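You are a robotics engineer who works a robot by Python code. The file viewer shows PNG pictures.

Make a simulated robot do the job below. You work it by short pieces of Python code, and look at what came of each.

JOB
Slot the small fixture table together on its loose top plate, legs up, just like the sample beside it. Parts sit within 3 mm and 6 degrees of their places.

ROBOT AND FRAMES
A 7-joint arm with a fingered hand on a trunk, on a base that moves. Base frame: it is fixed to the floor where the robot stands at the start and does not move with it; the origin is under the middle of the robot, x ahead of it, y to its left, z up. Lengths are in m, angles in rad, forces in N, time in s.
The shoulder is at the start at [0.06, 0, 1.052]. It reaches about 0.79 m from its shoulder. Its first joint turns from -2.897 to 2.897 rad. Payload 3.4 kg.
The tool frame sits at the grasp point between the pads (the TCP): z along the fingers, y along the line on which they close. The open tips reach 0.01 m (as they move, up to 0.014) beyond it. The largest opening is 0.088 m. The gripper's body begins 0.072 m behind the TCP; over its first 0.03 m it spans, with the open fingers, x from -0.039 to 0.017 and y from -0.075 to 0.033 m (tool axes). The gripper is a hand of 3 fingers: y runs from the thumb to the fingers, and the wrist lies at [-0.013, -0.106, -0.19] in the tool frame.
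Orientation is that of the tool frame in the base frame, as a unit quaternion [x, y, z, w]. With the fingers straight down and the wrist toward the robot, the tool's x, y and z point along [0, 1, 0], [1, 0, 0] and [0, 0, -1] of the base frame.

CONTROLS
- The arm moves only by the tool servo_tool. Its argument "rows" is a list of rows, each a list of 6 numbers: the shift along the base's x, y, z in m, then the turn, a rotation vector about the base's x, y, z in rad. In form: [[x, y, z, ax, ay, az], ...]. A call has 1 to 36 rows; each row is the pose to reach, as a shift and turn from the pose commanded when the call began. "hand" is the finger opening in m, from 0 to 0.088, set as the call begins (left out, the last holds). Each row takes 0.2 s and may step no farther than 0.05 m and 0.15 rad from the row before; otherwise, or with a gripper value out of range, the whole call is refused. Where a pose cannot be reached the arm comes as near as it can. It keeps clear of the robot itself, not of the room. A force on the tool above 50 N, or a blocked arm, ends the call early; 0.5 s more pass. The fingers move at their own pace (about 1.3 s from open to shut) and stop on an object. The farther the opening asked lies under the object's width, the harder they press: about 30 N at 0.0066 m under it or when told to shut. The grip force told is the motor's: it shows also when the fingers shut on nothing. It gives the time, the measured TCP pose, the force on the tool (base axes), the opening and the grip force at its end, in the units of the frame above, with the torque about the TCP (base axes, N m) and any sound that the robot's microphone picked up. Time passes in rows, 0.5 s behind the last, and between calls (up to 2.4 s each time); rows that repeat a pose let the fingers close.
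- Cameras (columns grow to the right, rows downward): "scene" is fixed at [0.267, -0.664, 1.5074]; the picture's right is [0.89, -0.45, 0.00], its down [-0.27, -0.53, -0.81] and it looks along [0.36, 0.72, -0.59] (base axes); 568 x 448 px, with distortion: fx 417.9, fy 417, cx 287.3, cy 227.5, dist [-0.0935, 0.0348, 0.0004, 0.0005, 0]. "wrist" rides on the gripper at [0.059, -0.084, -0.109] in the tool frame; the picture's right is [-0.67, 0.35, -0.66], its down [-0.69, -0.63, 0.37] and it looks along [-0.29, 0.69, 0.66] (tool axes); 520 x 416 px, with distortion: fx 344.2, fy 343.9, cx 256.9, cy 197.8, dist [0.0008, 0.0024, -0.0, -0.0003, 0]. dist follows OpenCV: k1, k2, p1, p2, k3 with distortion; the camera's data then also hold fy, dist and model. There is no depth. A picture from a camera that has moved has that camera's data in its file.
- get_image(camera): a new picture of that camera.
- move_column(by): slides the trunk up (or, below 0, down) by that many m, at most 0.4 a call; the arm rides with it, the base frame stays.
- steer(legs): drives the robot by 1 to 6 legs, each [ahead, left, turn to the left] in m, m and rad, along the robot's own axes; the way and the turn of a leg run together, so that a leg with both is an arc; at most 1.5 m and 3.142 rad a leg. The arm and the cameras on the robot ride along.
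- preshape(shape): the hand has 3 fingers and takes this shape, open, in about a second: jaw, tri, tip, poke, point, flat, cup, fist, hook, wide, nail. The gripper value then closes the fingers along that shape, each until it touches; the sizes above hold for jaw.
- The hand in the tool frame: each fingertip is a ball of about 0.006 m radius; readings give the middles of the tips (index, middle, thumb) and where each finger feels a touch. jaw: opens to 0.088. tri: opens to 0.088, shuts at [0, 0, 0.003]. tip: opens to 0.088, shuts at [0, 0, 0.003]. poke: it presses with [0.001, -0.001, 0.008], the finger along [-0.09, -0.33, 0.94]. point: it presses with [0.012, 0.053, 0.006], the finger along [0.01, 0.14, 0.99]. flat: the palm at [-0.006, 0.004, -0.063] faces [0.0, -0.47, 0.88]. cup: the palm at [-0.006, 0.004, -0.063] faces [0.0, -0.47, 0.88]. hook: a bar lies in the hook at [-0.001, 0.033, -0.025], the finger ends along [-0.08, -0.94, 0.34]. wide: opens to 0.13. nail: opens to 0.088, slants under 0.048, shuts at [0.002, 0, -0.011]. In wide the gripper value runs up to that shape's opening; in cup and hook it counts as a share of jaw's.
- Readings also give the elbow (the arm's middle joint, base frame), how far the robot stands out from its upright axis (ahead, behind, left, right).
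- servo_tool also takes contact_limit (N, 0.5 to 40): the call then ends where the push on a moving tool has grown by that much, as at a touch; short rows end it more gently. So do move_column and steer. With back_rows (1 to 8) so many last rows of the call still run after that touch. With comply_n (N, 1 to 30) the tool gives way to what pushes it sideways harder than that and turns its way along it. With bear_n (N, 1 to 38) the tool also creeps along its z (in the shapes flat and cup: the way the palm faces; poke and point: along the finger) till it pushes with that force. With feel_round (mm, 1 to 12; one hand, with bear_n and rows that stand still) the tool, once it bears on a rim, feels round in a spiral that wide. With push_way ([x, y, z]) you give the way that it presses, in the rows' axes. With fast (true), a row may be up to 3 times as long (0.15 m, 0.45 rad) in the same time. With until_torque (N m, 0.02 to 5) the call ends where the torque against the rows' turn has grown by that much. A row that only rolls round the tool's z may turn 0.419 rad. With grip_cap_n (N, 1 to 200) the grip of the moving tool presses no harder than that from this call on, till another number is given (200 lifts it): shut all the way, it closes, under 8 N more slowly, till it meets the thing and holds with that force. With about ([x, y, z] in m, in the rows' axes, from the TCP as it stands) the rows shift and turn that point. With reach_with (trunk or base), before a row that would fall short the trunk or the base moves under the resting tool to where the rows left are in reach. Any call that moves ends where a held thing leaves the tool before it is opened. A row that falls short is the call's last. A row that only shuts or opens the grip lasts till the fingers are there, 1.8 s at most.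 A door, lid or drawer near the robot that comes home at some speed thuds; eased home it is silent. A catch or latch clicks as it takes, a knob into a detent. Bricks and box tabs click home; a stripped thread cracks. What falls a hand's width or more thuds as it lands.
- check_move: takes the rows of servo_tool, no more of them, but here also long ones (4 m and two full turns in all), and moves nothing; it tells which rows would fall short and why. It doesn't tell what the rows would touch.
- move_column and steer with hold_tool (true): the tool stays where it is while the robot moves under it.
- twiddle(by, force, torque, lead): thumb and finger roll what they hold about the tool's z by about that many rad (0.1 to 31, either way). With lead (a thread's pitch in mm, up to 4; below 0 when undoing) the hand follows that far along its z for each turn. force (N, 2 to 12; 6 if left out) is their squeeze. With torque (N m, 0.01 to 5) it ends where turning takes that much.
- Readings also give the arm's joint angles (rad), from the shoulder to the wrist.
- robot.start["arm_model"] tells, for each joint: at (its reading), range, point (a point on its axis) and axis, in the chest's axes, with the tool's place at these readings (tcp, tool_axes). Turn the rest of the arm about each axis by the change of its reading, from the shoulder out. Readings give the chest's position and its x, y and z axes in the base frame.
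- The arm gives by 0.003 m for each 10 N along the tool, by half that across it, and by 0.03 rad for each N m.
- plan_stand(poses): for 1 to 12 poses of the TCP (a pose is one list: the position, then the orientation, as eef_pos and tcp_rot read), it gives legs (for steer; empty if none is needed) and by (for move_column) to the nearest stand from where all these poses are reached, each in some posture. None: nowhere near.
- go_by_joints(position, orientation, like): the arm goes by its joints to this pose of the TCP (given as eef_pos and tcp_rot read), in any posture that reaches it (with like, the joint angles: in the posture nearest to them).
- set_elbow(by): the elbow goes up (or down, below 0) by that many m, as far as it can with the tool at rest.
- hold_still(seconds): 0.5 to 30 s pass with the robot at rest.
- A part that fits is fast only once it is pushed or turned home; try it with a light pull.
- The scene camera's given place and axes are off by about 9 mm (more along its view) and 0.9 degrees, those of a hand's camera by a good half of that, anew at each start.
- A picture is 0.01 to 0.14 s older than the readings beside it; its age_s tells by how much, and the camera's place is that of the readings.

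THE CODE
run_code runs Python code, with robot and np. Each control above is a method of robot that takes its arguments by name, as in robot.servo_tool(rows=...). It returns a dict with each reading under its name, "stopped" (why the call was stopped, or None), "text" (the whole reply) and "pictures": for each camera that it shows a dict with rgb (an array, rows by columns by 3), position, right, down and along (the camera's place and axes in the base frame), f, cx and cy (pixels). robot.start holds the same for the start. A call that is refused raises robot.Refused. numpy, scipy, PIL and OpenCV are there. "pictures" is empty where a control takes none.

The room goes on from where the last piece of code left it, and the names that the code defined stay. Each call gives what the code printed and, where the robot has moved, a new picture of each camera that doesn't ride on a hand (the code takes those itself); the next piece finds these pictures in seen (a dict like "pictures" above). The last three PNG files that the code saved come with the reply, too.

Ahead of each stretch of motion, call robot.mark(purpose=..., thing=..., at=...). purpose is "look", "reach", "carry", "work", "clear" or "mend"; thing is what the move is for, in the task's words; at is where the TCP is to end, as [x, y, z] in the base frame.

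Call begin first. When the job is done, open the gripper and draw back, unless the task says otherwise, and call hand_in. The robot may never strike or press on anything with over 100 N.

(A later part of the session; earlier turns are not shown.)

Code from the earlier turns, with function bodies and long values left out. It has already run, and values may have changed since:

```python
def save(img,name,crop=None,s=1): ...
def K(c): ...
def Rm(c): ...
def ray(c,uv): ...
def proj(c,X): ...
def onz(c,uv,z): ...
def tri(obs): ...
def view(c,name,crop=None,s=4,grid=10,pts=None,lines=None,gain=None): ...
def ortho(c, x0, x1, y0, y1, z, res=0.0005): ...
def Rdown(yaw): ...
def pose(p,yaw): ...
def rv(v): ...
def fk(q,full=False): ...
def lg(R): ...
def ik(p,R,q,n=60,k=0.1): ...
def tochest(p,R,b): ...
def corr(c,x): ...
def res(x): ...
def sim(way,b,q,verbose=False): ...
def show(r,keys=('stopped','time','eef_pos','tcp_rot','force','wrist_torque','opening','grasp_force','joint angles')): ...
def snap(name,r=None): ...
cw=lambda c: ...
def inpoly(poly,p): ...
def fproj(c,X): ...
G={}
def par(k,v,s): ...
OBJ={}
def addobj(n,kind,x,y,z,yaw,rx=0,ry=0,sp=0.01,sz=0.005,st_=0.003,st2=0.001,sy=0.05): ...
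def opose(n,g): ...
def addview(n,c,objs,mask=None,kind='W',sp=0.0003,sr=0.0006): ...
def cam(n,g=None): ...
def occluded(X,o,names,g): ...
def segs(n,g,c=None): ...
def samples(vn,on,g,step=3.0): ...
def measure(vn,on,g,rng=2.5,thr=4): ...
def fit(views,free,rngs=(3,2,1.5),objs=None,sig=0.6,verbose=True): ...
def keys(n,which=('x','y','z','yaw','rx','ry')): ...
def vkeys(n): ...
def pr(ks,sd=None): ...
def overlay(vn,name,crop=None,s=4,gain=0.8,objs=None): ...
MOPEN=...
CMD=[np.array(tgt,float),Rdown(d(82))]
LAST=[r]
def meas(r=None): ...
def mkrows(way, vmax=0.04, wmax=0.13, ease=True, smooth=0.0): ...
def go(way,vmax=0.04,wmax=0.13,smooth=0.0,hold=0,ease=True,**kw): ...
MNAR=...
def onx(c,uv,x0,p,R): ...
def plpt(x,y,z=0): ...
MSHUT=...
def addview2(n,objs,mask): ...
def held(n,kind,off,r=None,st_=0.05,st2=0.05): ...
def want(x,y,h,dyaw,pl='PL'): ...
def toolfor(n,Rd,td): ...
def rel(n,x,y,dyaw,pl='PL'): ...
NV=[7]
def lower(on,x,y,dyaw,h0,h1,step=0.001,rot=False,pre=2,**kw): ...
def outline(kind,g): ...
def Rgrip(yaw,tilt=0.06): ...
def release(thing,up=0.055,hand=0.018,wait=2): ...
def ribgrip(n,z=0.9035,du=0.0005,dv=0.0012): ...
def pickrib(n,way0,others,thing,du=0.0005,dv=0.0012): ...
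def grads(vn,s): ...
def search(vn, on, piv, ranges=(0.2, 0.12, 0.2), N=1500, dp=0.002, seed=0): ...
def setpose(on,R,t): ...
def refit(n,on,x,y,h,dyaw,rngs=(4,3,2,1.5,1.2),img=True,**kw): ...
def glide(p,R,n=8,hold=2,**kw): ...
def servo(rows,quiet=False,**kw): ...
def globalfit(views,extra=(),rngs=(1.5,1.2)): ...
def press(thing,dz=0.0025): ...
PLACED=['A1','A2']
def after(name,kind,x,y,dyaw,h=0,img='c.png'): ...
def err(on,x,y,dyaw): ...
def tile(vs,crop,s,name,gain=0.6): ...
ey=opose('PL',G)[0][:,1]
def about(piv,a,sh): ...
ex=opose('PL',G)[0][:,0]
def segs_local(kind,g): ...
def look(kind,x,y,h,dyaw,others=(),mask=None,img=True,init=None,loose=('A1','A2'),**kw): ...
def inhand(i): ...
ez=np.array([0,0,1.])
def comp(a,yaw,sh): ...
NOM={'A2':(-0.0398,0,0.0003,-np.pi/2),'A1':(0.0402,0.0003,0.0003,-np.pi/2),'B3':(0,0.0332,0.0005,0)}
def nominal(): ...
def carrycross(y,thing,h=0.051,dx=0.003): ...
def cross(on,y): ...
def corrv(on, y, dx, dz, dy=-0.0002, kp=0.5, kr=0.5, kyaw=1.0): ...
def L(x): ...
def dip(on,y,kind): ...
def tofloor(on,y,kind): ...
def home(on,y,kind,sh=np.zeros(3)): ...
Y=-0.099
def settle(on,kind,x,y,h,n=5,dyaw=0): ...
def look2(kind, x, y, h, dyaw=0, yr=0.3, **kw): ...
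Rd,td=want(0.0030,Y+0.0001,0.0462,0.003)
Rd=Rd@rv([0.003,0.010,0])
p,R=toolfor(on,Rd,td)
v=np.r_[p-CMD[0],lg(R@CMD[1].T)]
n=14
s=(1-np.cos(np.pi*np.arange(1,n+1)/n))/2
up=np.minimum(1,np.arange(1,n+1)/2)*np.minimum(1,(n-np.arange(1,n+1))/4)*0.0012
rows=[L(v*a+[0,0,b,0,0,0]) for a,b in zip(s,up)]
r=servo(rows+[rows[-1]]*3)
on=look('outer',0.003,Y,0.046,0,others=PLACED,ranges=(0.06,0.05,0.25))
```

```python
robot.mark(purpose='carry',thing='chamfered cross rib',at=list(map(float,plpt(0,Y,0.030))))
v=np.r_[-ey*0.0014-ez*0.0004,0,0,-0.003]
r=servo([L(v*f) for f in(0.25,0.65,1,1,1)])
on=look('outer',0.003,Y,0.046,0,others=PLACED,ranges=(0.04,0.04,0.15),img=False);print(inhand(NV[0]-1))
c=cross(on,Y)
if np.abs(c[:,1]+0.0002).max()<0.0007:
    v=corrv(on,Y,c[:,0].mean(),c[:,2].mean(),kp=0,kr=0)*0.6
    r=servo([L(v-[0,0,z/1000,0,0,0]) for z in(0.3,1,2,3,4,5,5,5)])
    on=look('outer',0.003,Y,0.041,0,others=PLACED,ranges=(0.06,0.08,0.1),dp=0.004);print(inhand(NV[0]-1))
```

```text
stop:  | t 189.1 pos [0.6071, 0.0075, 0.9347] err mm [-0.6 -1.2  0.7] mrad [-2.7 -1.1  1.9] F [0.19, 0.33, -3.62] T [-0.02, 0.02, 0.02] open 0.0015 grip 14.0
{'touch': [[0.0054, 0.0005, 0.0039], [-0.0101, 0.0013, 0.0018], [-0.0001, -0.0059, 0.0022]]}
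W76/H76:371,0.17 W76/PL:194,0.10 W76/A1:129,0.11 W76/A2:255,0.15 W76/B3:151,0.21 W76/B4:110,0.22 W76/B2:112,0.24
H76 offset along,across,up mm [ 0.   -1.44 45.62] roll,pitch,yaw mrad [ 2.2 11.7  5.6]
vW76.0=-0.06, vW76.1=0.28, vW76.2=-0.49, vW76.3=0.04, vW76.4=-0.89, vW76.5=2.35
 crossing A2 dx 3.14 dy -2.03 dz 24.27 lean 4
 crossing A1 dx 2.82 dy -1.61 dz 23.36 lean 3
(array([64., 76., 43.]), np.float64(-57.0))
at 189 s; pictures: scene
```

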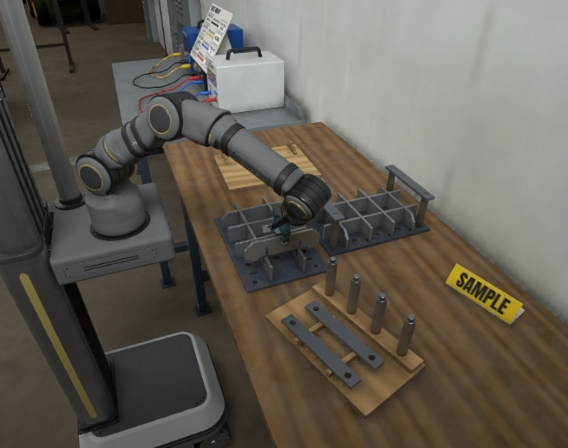

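```python
v=np.r_[ey*0.0012,-ey*0.006]
r=servo([L(v*f-[0,0,z/1000,0,0,0]) for f,z in((0.5,0),(1,0.1),(1,0.5),(1,1.2),(1,2),(1,3),(1,4),(1,5),(1,5),(1,5))])
on=look('outer',0.003,Y,0.042,0,others=PLACED,ranges=(0.08,0.08,0.1),dp=0.004);print(inhand(NV[0]-1))
```

```text
stop:  | t 191.7 pos [0.6079, 0.0097, 0.9291] err mm [ 0.1 -0.2  0.1] mrad [ 3.7  2.5 -0. ] F [-0.05, -0.55, -3.58] T [0.02, 0.03, 0.06] open 0.0008 grip 14.3
{'touch': [[0.0017, 0.0009, 0.0031], [-0.0087, 0.0011, 0.0027], [-0.0015, -0.0055, 0.0015]]}
W77/H77:376,0.19 W77/PL:190,0.09 W77/A1:131,0.13 W77/A2:251,0.14 W77/B3:150,0.21 W77/B4:108,0.23 W77/B2:112,0.26
H77 offset along,across,up mm [ 1.31 -0.18 40.17] roll,pitch,yaw mrad [-49.9 -20.2   2. ]
vW77.0=0.28, vW77.1=0.06, vW77.2=-0.64, vW77.3=0.71, vW77.4=0.28, vW77.5=-0.06
 crossing A2 dx 4.54 dy 0.56 dz 17.51 lean 4
 crossing A1 dx 4.19 dy 0.64 dz 19.19 lean 7
(array([ 62., 136.,  14.]), np.float64(-56.0))
at 192 s; pictures: scene, a.png
```

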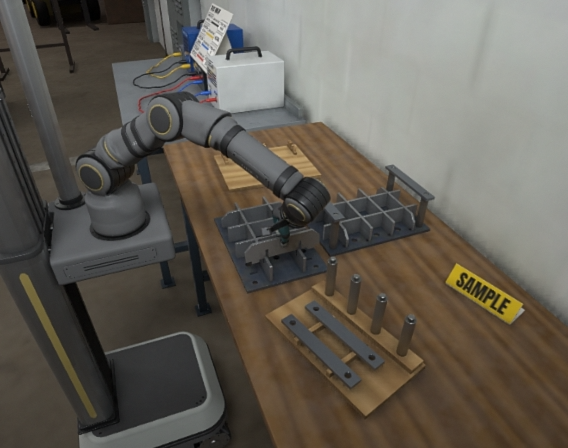

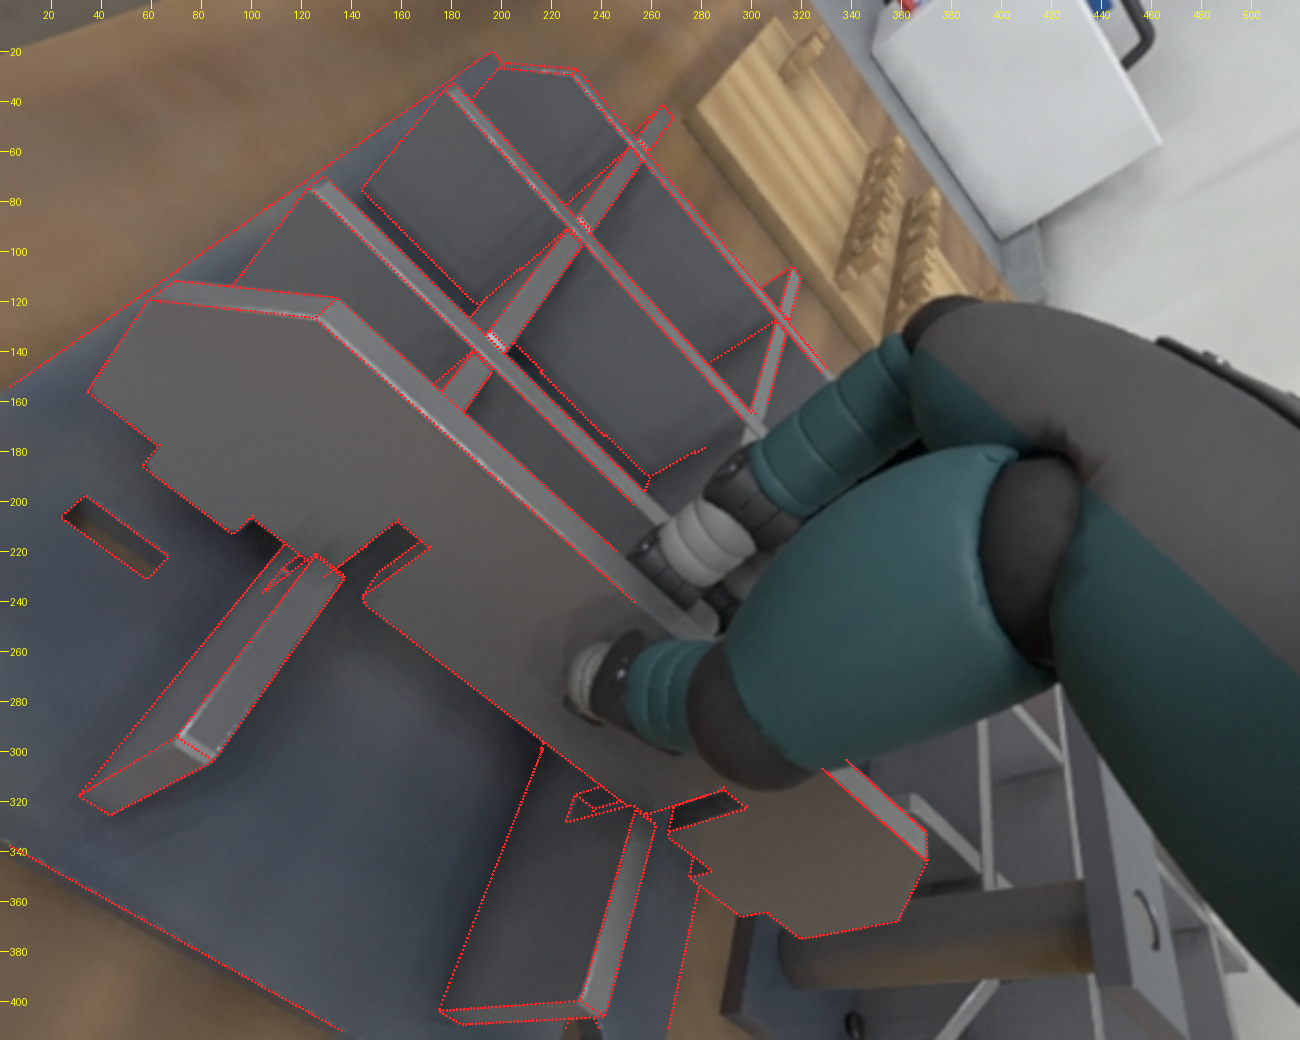

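```python
import inspect
c=cross(on,Y);print(c*1e3)
Rp,_=want(0,0,0,0)
robot.mark(purpose='carry',thing='chamfered cross rib',at=list(map(float,plpt(0,Y,0.03))))
v=np.r_[Rp@np.array([-(c[:,0].mean()-0.0003),-0.0012,-(c[:,2].mean()-0.0040)]),0,0,0]
print(v)
r=servo([L(v*f) for f in(0.06,0.18,0.35,0.52,0.68,0.82,0.93,1,1,1)])
on=look('outer',0.0005,Y,0.0255,0,others=PLACED,ranges=(0.07,0.06,0.05),dp=0.003);print(inhand(NV[0]-1))
```

```text
[[4.54200481e+00 9.61334994e-03 1.75140006e+01]
 [4.18592967e+00 9.29390046e-02 1.91895410e+01]]
[-0.00415669 -0.00082324 -0.01435177  0.          0.          0.        ]
stop:  | t 193.8 pos [0.6036, 0.0089, 0.916] err mm [-0.  -0.2  1.4] mrad [ 5.5  0.3 -0.1] F [0.16, 0.26, -3.02] T [0.04, 0.02, 0.0] open 0.0003 grip 13.8
{'touch': [[0.0028, -0.0003, 0.0034], [-0.0089, 0.0011, 0.0028], [0.0002, -0.0046, 0.0015]]}
W78/H78:331,0.17 W78/PL:185,0.10 W78/A1:126,0.13 W78/A2:234,0.12 W78/B3:144,0.21 W78/B4:110,0.26 W78/B2:110,0.22
H78 offset along,across,up mm [ 0.87 -0.45 26.09] roll,pitch,yaw mrad [-17.2 -49.2   7.3]
vW78.0=0.25, vW78.1=0.49, vW78.2=-0.86, vW78.3=-0.97, vW78.4=0.20, vW78.5=1.21
 crossing A2 dx 1.56 dy -0.66 dz 2.28 lean 3
 crossing A1 dx 1.03 dy -0.15 dz 6.23 lean 6
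(array([ 65., 104., -14.]), np.float64(-55.0))
at 194 s; pictures: scene, a.png
```

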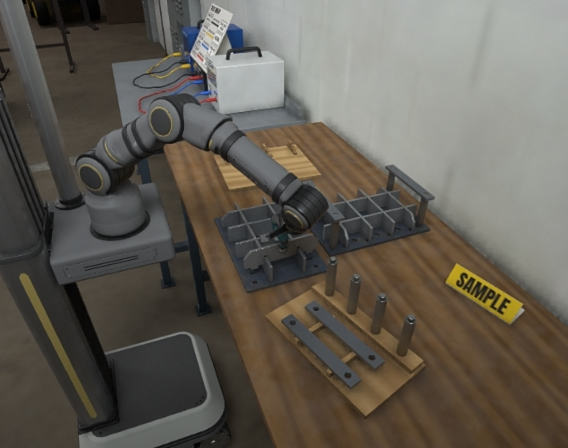

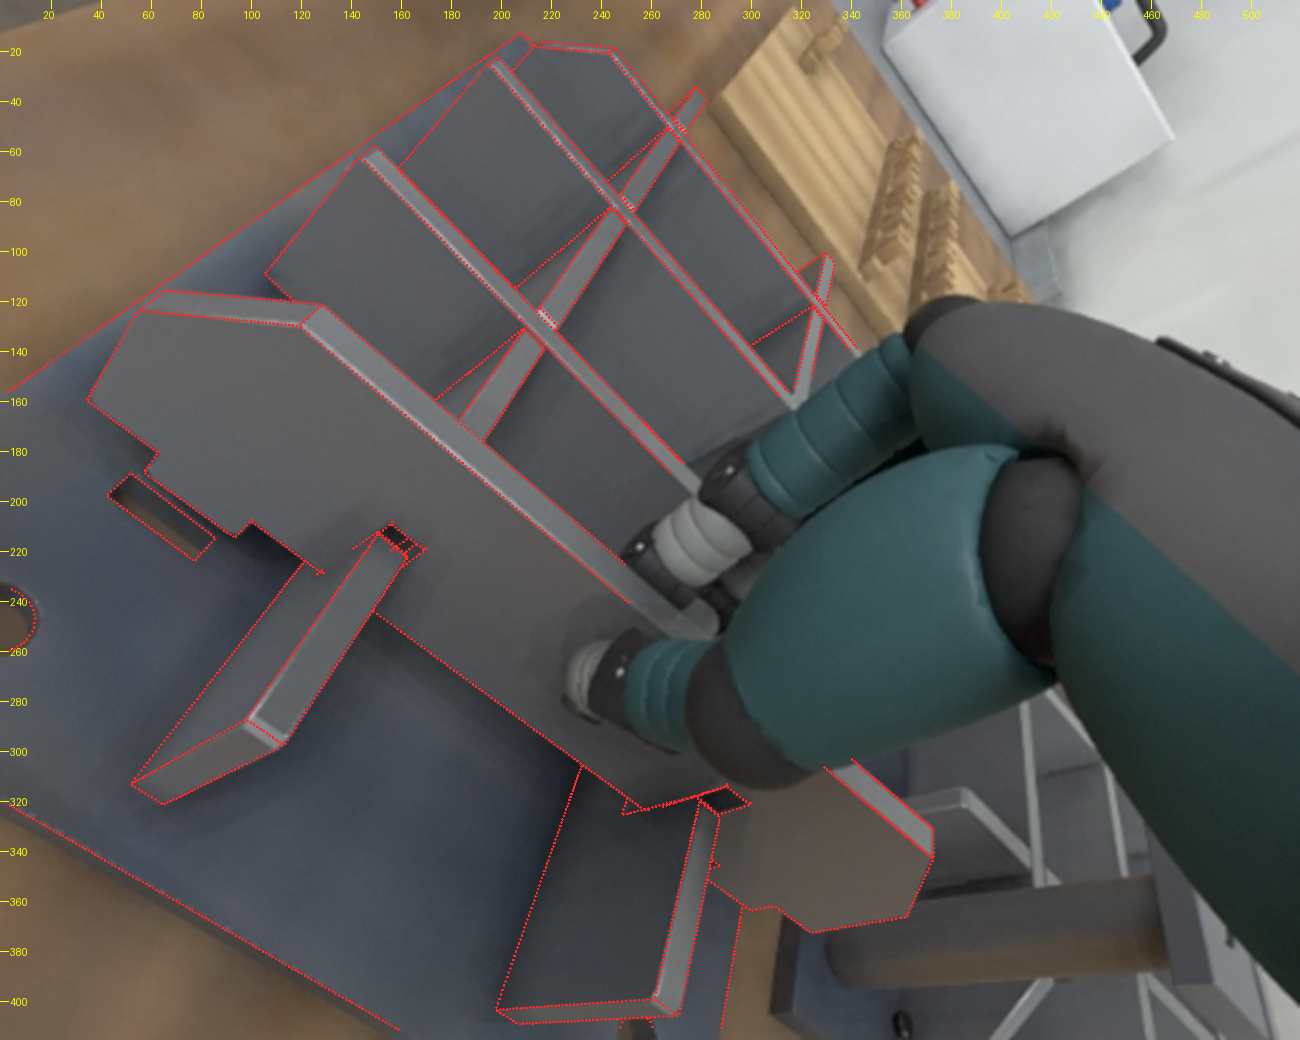

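```python
v=corrv(on,Y,0.0002,0.0032,dy=-0.0003,kp=0.75,kr=0,kyaw=0);print(np.round(v*1e3,2))
r=servo([L(v*f) for f in(0.1,0.3,0.55,0.8,0.95,1,1,1)])
on=look('outer',0.0002,Y,0.0247,0,others=PLACED,ranges=(0.07,0.06,0.05),dp=0.003);print(inhand(NV[0]-1))
```

```text
[ 0.04  0.29 -0.98  3.38 36.77  0.  ]
stop:  | t 195.5 pos [0.6036, 0.0091, 0.9148] err mm [-0.1 -0.2  1.2] mrad [-1.   2.  -0.7] F [0.6, -0.28, -3.64] T [0.01, 0.0, 0.01] open 0.0004 grip 13.9
{'touch': [[0.0023, -0.0001, 0.0032], [-0.0098, 0.0012, 0.0025], [-0.0017, -0.0052, 0.0022]]}
W79/H79:337,0.18 W79/PL:188,0.11 W79/A1:123,0.14 W79/A2:260,0.14 W79/B3:148,0.35 W79/B4:109,0.22 W79/B2:110,0.18
H79 offset along,across,up mm [-0.22 -0.92 24.4 ] roll,pitch,yaw mrad [-40.2 -27.7 -20.8]
vW79.0=-0.13, vW79.1=-0.40, vW79.2=-0.78, vW79.3=1.69, vW79.4=-1.44, vW79.5=2.08
 crossing A2 dx 0.03 dy 0.47 dz 1.44 lean 3
 crossing A1 dx -0.16 dy -1.20 dz 3.72 lean 10
(array([ 35., 119., -35.]), np.float64(-57.0))
at 196 s; pictures: scene, a.png
```

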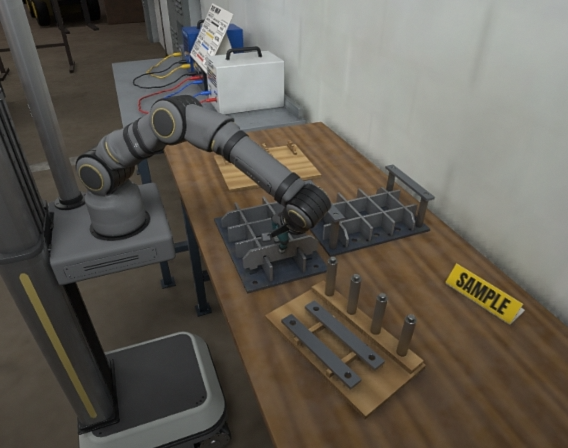

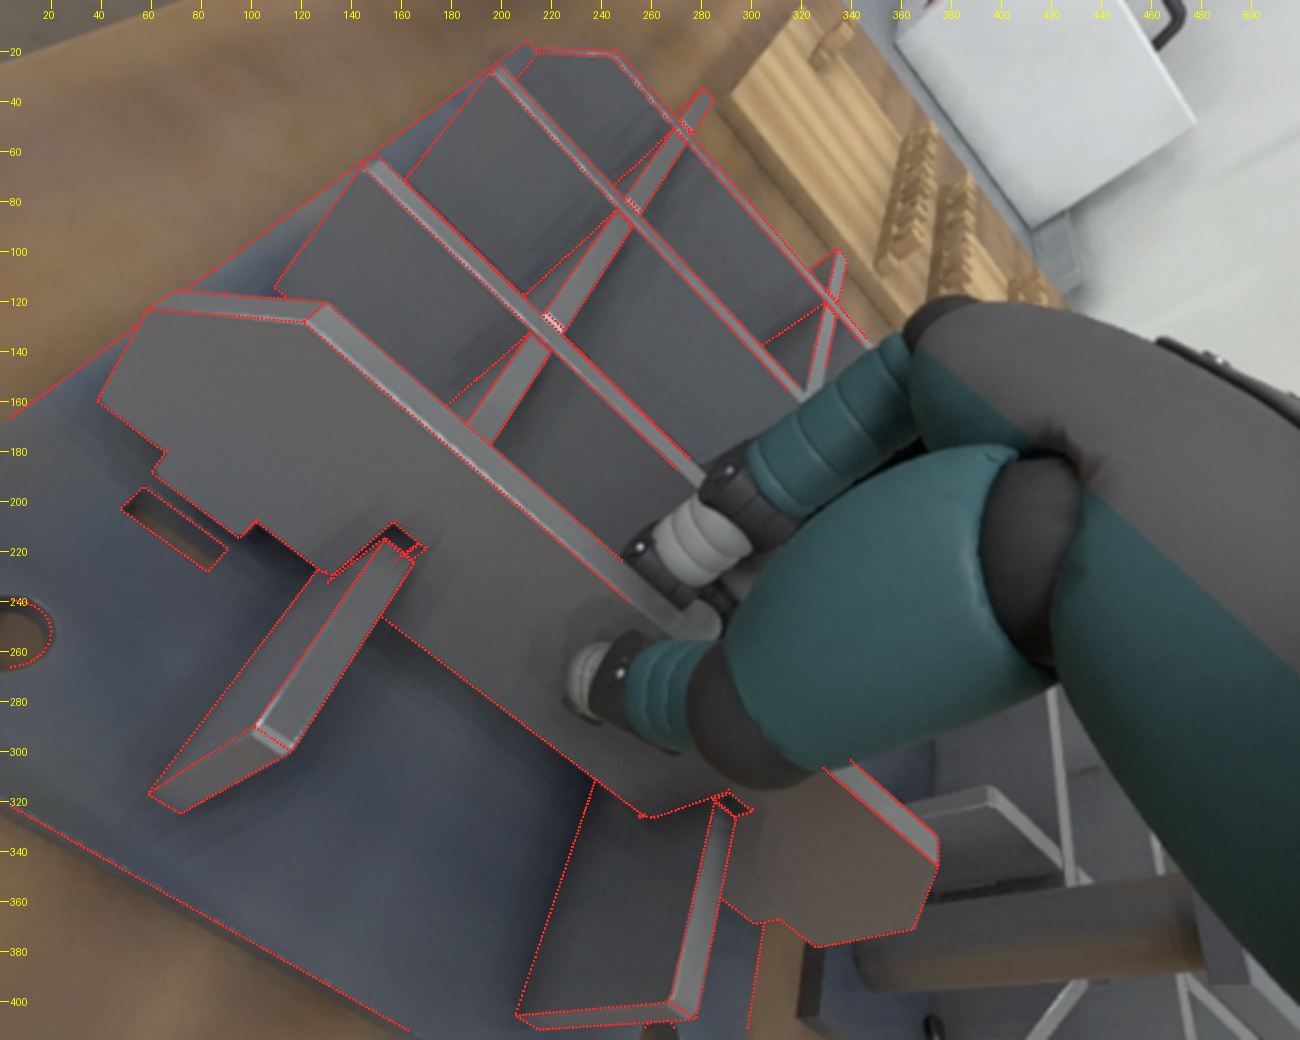

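```python
r=servo([L(np.r_[Rp@np.array([0,-0.0005*f,-0.007*f]),0,0,0]) for f in(0.15,0.35,0.55,0.75,0.9,1,1,1)],contact_limit=6)
on=look('outer',0.0,Y,0.018,0,others=PLACED,ranges=(0.07,0.06,0.05),dp=0.003);print(inhand(NV[0]-1))
```

```text
stop:  | t 197.3 pos [0.6032, 0.0078, 0.9083] err mm [-0.4 -1.   1.7] mrad [-1.   2.  -0.7] F [-0.26, 2.09, 0.74] T [-0.03, -0.02, 0.03] open 0.001 grip 14.1
{'touch': [[0.0035, 0.0012, 0.0029], [-0.0098, 0.0008, 0.0026], [-0.0005, -0.005, 0.002]]}
W80/H80:309,0.17 W80/PL:165,0.12 W80/A1:122,0.14 W80/A2:236,0.14 W80/B3:116,0.18 W80/B4:107,0.21 W80/B2:129,0.21
H80 offset along,across,up mm [-2.000e-02 -1.570e+00  2.008e+01] roll,pitch,yaw mrad [-39.4 -35.8   1.3]
vW80.0=-0.10, vW80.1=0.15, vW80.2=-0.83, vW80.3=0.06, vW80.4=0.13, vW80.5=0.05
 crossing A2 dx 0.19 dy -1.04 dz -3.18 lean 10
 crossing A1 dx -0.09 dy -1.08 dz -0.30 lean 16
(array([ 57., 116., -38.]), np.float64(-57.0))
at 197 s; pictures: scene, a.png
```

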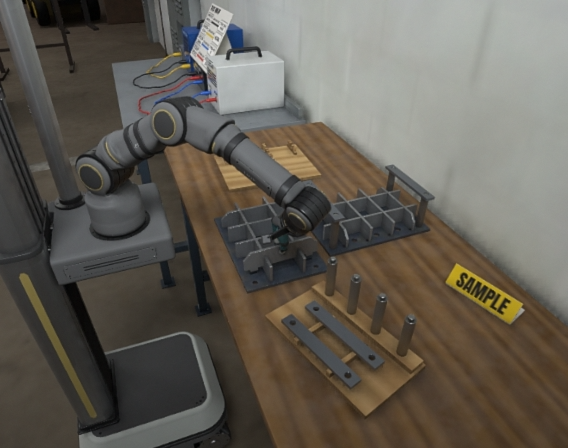

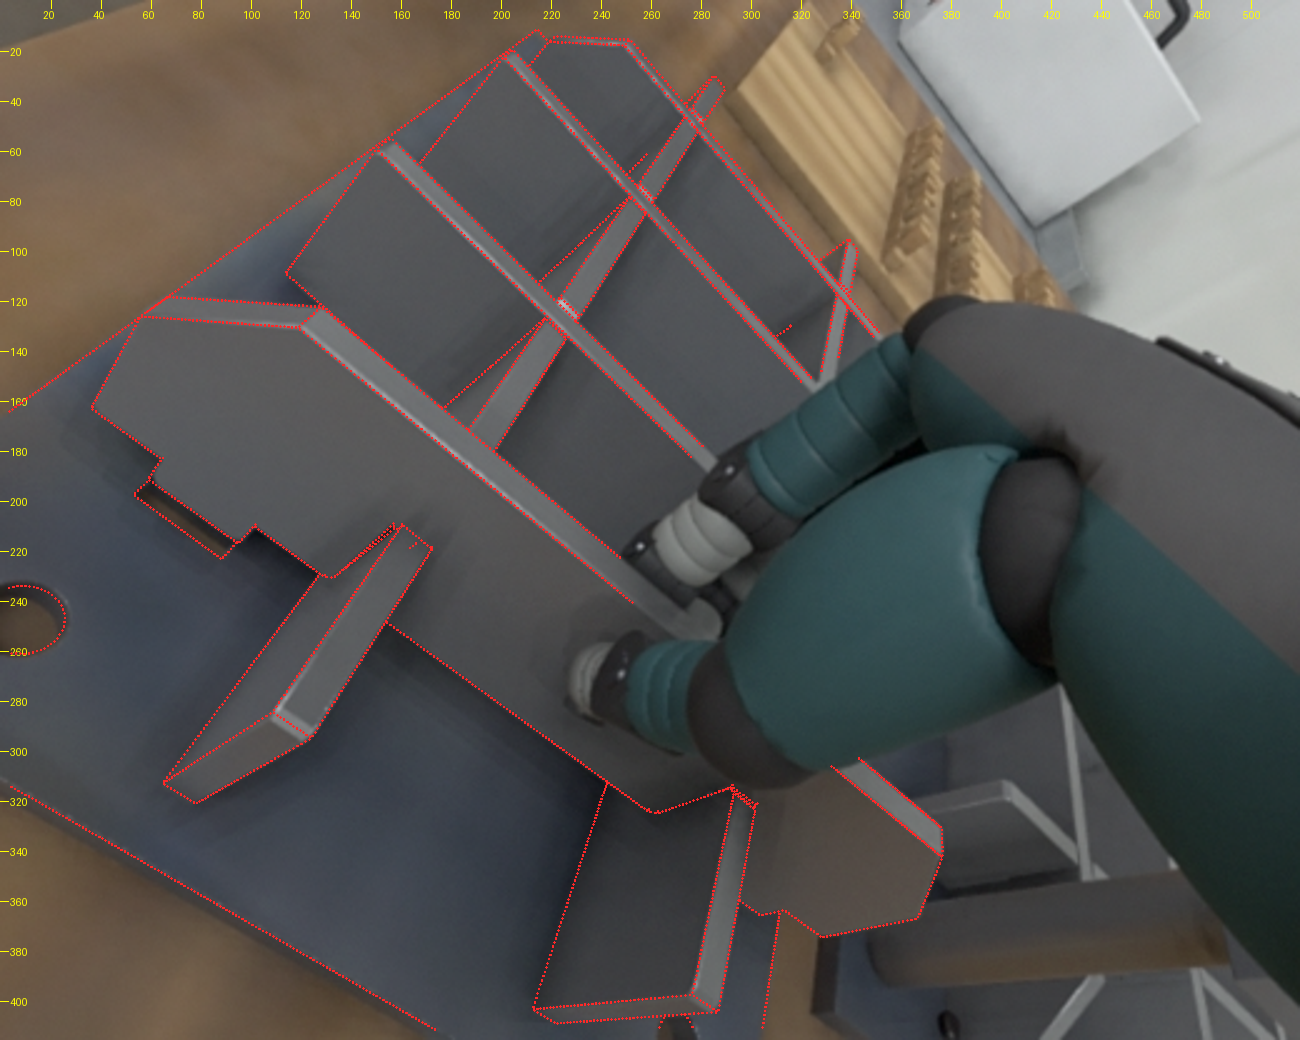

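```python
Rh,th=opose(on,G);pv=th+Rh@[0,0,0.022]
a=Rp@np.array([0.025,0.022,0]);sh=Rp@np.array([0,0.0008,0.0])
v=np.r_[pv+sh+rv(a)@(CMD[0]-pv)-CMD[0],a];print(np.round(v*1e3,2))
dn=np.r_[0,0,-0.005,0,0,0]
rows=[L(v*f) for f in(0.3,0.7,1)]+[L(v+dn*f) for f in(0.15,0.4,0.7,1,1,1)]
r=servo(rows,contact_limit=6)
on=look('outer',0.0,Y,0.014,0,others=PLACED,ranges=(0.07,0.06,0.05),dp=0.003);print(inhand(NV[0]-1))
```

```text
[ 0.19  0.64  0.05 26.91 19.62  0.  ]
stop:  | t 199.3 pos [0.6031, 0.0098, 0.9018] err mm [-0.7  0.3  0.1] mrad [ 1.5  0.4 -3.9] F [0.33, 0.28, -3.1] T [0.01, 0.0, 0.01] open 0.001 grip 14.1
{'touch': [[0.003, -0.0006, 0.0036], [-0.0099, 0.0012, 0.0026], [-0.0016, -0.0052, 0.0019]]}
W81/H81:306,0.17 W81/PL:186,0.12 W81/A1:132,0.17 W81/A2:253,0.14 W81/B3:129,0.24 W81/B4:123,0.26 W81/B2:151,0.22
H81 offset along,across,up mm [ 0.11 -0.28 12.03] roll,pitch,yaw mrad [  1.  -27.7   1.3]
vW81.0=0.05, vW81.1=-0.09, vW81.2=-0.24, vW81.3=1.16, vW81.4=-0.40, vW81.5=0.68
 crossing A2 dx 0.04 dy -0.62 dz -10.91 lean 2
 crossing A1 dx -0.20 dy -0.53 dz -8.66 lean 3
(array([ 64., 105., -51.]), np.float64(-66.0))
at 199 s; pictures: scene, a.png
```

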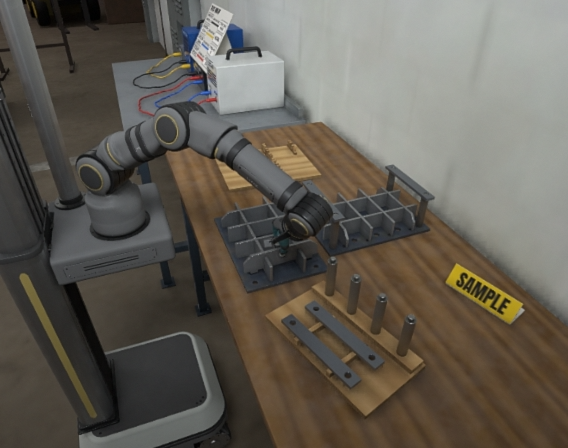

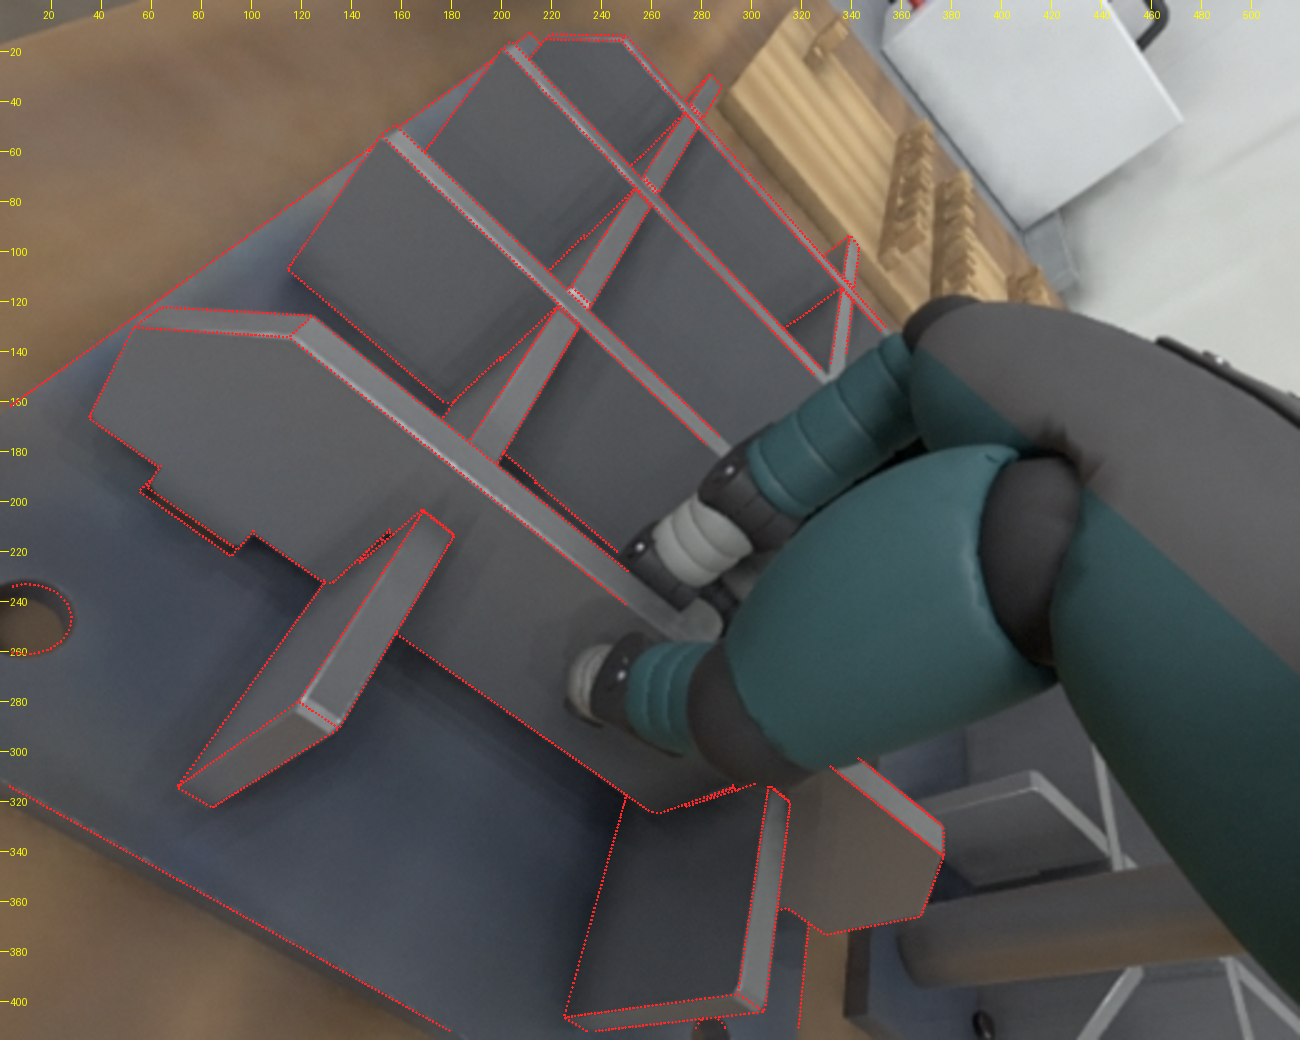

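```python
Rh,th=opose(on,G);h=th[2]-G['PL.z']
a=Rp@np.array([0,0.015,0]);v0=np.r_[th+rv(a)@(CMD[0]-th)-CMD[0],a]
zs=list(np.arange(0.002,h+0.002,0.002))+[h+0.003]
rows=[L(v0*min(1,(i+1)/2)-np.r_[ez*z,0,0,0]) for i,z in enumerate(zs)]
r=servo(rows,contact_limit=8)
hh=r['eef_pos'][2]-0.8895;print('h about',hh)
on=look('outer',0.0,Y,max(hh,0),0,others=PLACED,ranges=(0.05,0.06,0.04),dp=0.003)
```

```text
stop: stopped in row 8: the force on the tool changed by as much as was asked; the commanded pose now lies on the row's line, as far along as the tool got | t 202.0 pos [0.6036, 0.0094, 0.8894] err mm [-0.7 -0.   0. ] mrad [-2.4  3.8 -5. ] F [-0.3, -1.9, -0.5] T [0.01, 0.01, -0.01] open 0.0008 grip 14.0
{'touch': [[0.0034, -0.0001, 0.0025], [-0.0109, 0.0007, 0.0015], [-0.0022, -0.0056, 0.0013]]}
h about -9.999999999998899e-05
W82/H82:252,0.14 W82/PL:169,0.11 W82/A1:133,0.13 W82/A2:266,0.13 W82/B3:129,0.18 W82/B4:112,0.41 W82/B2:145,0.20
H82 offset along,across,up mm [-0.03  0.11  1.  ] roll,pitch,yaw mrad [15.5  4.5  6.7]
vW82.0=0.55, vW82.1=0.25, vW82.2=-0.82, vW82.3=0.59, vW82.4=0.41, vW82.5=0.38
 crossing A2 dx 0.08 dy -0.69 dz -20.63 lean 4
 crossing A1 dx -0.14 dy -0.28 dz -20.99 lean 9
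at 202 s; pictures: scene, a.png
```

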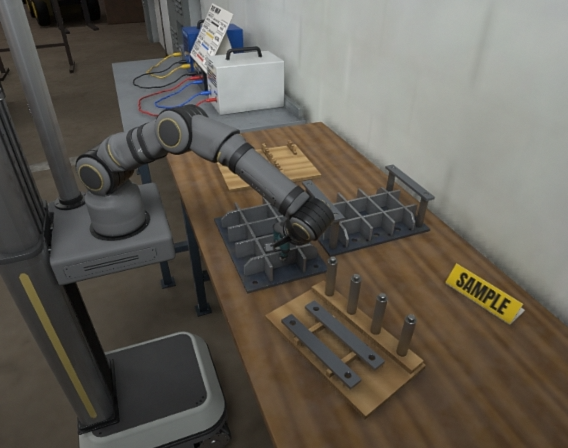

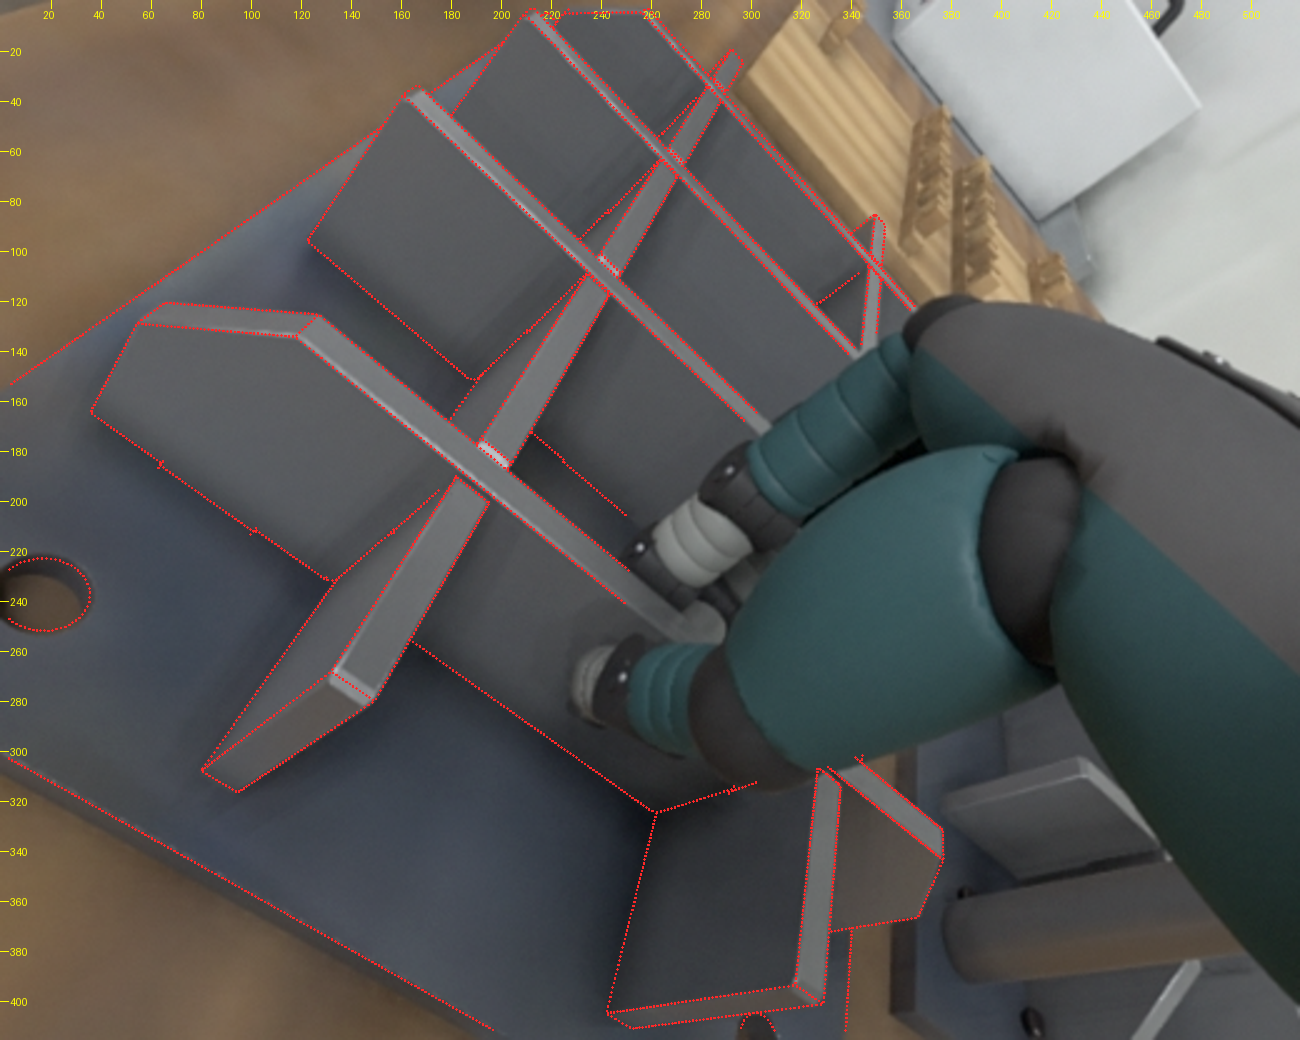

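```python
r=press('chamfered cross rib',0.003)
r=release('chamfered cross rib',up=0.06)
after('B1','outer',0,-0.099,0);NOM['B1']=(0,-0.0989,0.0005,0)
print(r['joints'] if 'joints' in r else r.keys())
```

```text
stop:  | t 202.6 pos [0.6042, 0.009, 0.8886] err mm [-0.1 -0.4  2.2] mrad [-0.5  1.4 -1.2] F [-0.4, -2.6, 6.7] T [-0.01, -0.02, 0.0] open 0.0009 grip 13.7
{'touch': [[0.0028, 0.0, 0.003], [-0.0091, 0.0012, 0.0017], [-0.0025, -0.0068, 0.0018]]}
stop:  | t 204.4 pos [0.603, 0.0106, 0.9472] err mm [-1.3  1.2  0.8] mrad [ 1.6  3.4 -3.1] F [-0.6, 0.1, 0.3] T [0.0, -0.02, -0.02] open 0.0189 grip 0.0
W83/A1:86,0.13 W83/A2:276,0.11 W83/B3:121,0.19 W83/B4:90,0.22 W83/B2:127,0.31 W83/B1:288,0.14 W83/PL:176,0.16
B1 offset along,across,up mm [-0.09  0.03  1.15] roll,pitch,yaw mrad [9.4 0.8 2.6]
vW83.0=-0.20, vW83.1=-1.06, vW83.2=-0.61, vW83.3=0.67, vW83.4=-0.06, vW83.5=-0.23
dict_keys(['stopped', 'text', 'time', 'eef_pos', 'tcp_rot', 'force', 'wrist_torque', 'opening', 'grasp_force', 'shape', 'fingertips', 'joint angles', 'elbow', "joints allow a turn about the tool's z of", 'trunk travel left (down, up)', 'robot x, y, heading', 'stands out', 'chest position', 'chest axes', 'pictures'])
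at 204 s; pictures: scene, c.png
```

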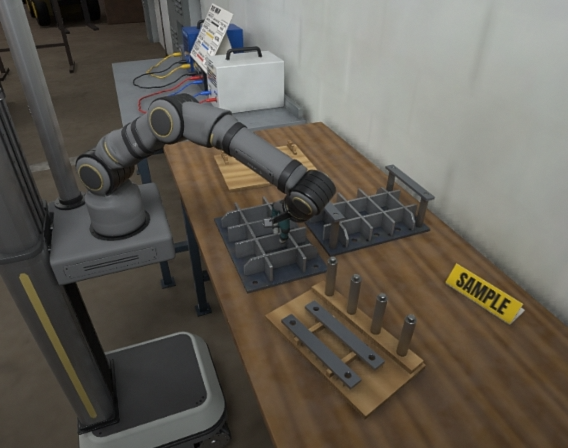

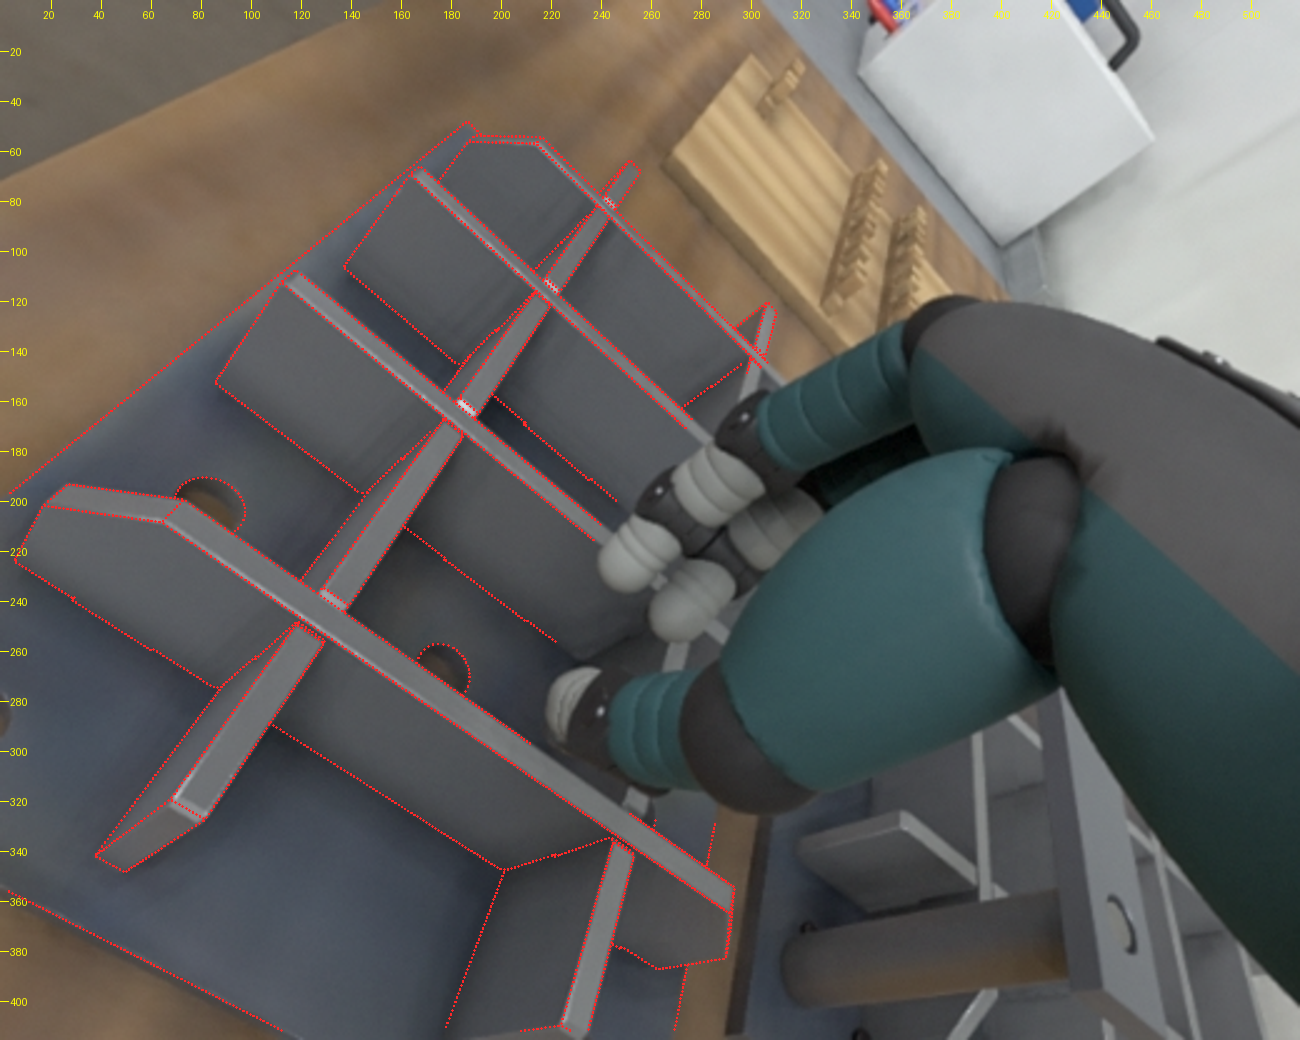

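```python
S=seen['scene'] if 'scene' in seen else robot.get_image(camera='scene')['pictures']['scene']
view(S,'a.png',(260,245,440,425),7,gain=0.8)
view(S,'b.png',(295,155,445,265),8,gain=0.8)
print(MOPEN,MNAR,MSHUT)
print(OBJ.keys() if 'OBJ' in globals() else '')
```

```text
[[(170, 388), (173, 353), (196, 334), (203, 318), (218, 308), (230, 310), (260, 287), (266, 274), (280, 268), (288, 243), (314, 214), (278, 210), (261, 182), (278, 156), (310, 140), (362, 122), (380, 113), (520, 140), (520, 405), (424, 281), (330, 328), (292, 342), (260, 361), (247, 378), (227, 375), (196, 396)]] [[(211, 296), (216, 273), (230, 266), (280, 268), (287, 250), (268, 255), (256, 242), (238, 228), (238, 212), (262, 182), (296, 150), (362, 122), (380, 113), (520, 140), (520, 405), (424, 281), (330, 325), (305, 336), (280, 326), (255, 327), (222, 308)]] [[(219, 278), (223, 255), (240, 243), (258, 240), (243, 214), (256, 198), (274, 184), (294, 170), (360, 127), (380, 113), (520, 140), (520, 405), (424, 276), (330, 306), (305, 314), (282, 302), (260, 296), (232, 290)]]
dict_keys(['L2', 'L1', 'C4', 'C3', 'C2', 'C1', 'PL', 'L2g', 'L2h', 'L2i', 'H7', 'H8', 'H9', 'A1', 'H11', 'H12', 'H13', 'H14', 'H15', 'H16', 'H17', 'H18', 'H19', 'A2', 'H22', 'H23', 'H24', 'B3', 'H27', 'H28', 'H29', 'H30', 'H31', 'H32', 'H33', 'H34', 'H35', 'H36', 'H37', 'H38', 'H39', 'H40', 'H41', 'H42', 'H43', 'H44', 'H45', 'H46', 'H47', 'H48', 'H49', 'B4', 'H52', 'H53', 'H54', 'H55', 'H56', 'H57', 'H58', 'H59', 'B2', 'H62', 'H63', 'H64', 'H65', 'H66', 'H67', 'tmp', 'H68', 'H69', 'H70', 'H71', 'H72', 'H73', 'H74', 'H75', 'H76', 'H77', 'H78', 'H79', 'H80', 'H81', 'H82', 'B1'])
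at 204 s; pictures: a.png, b.png
```

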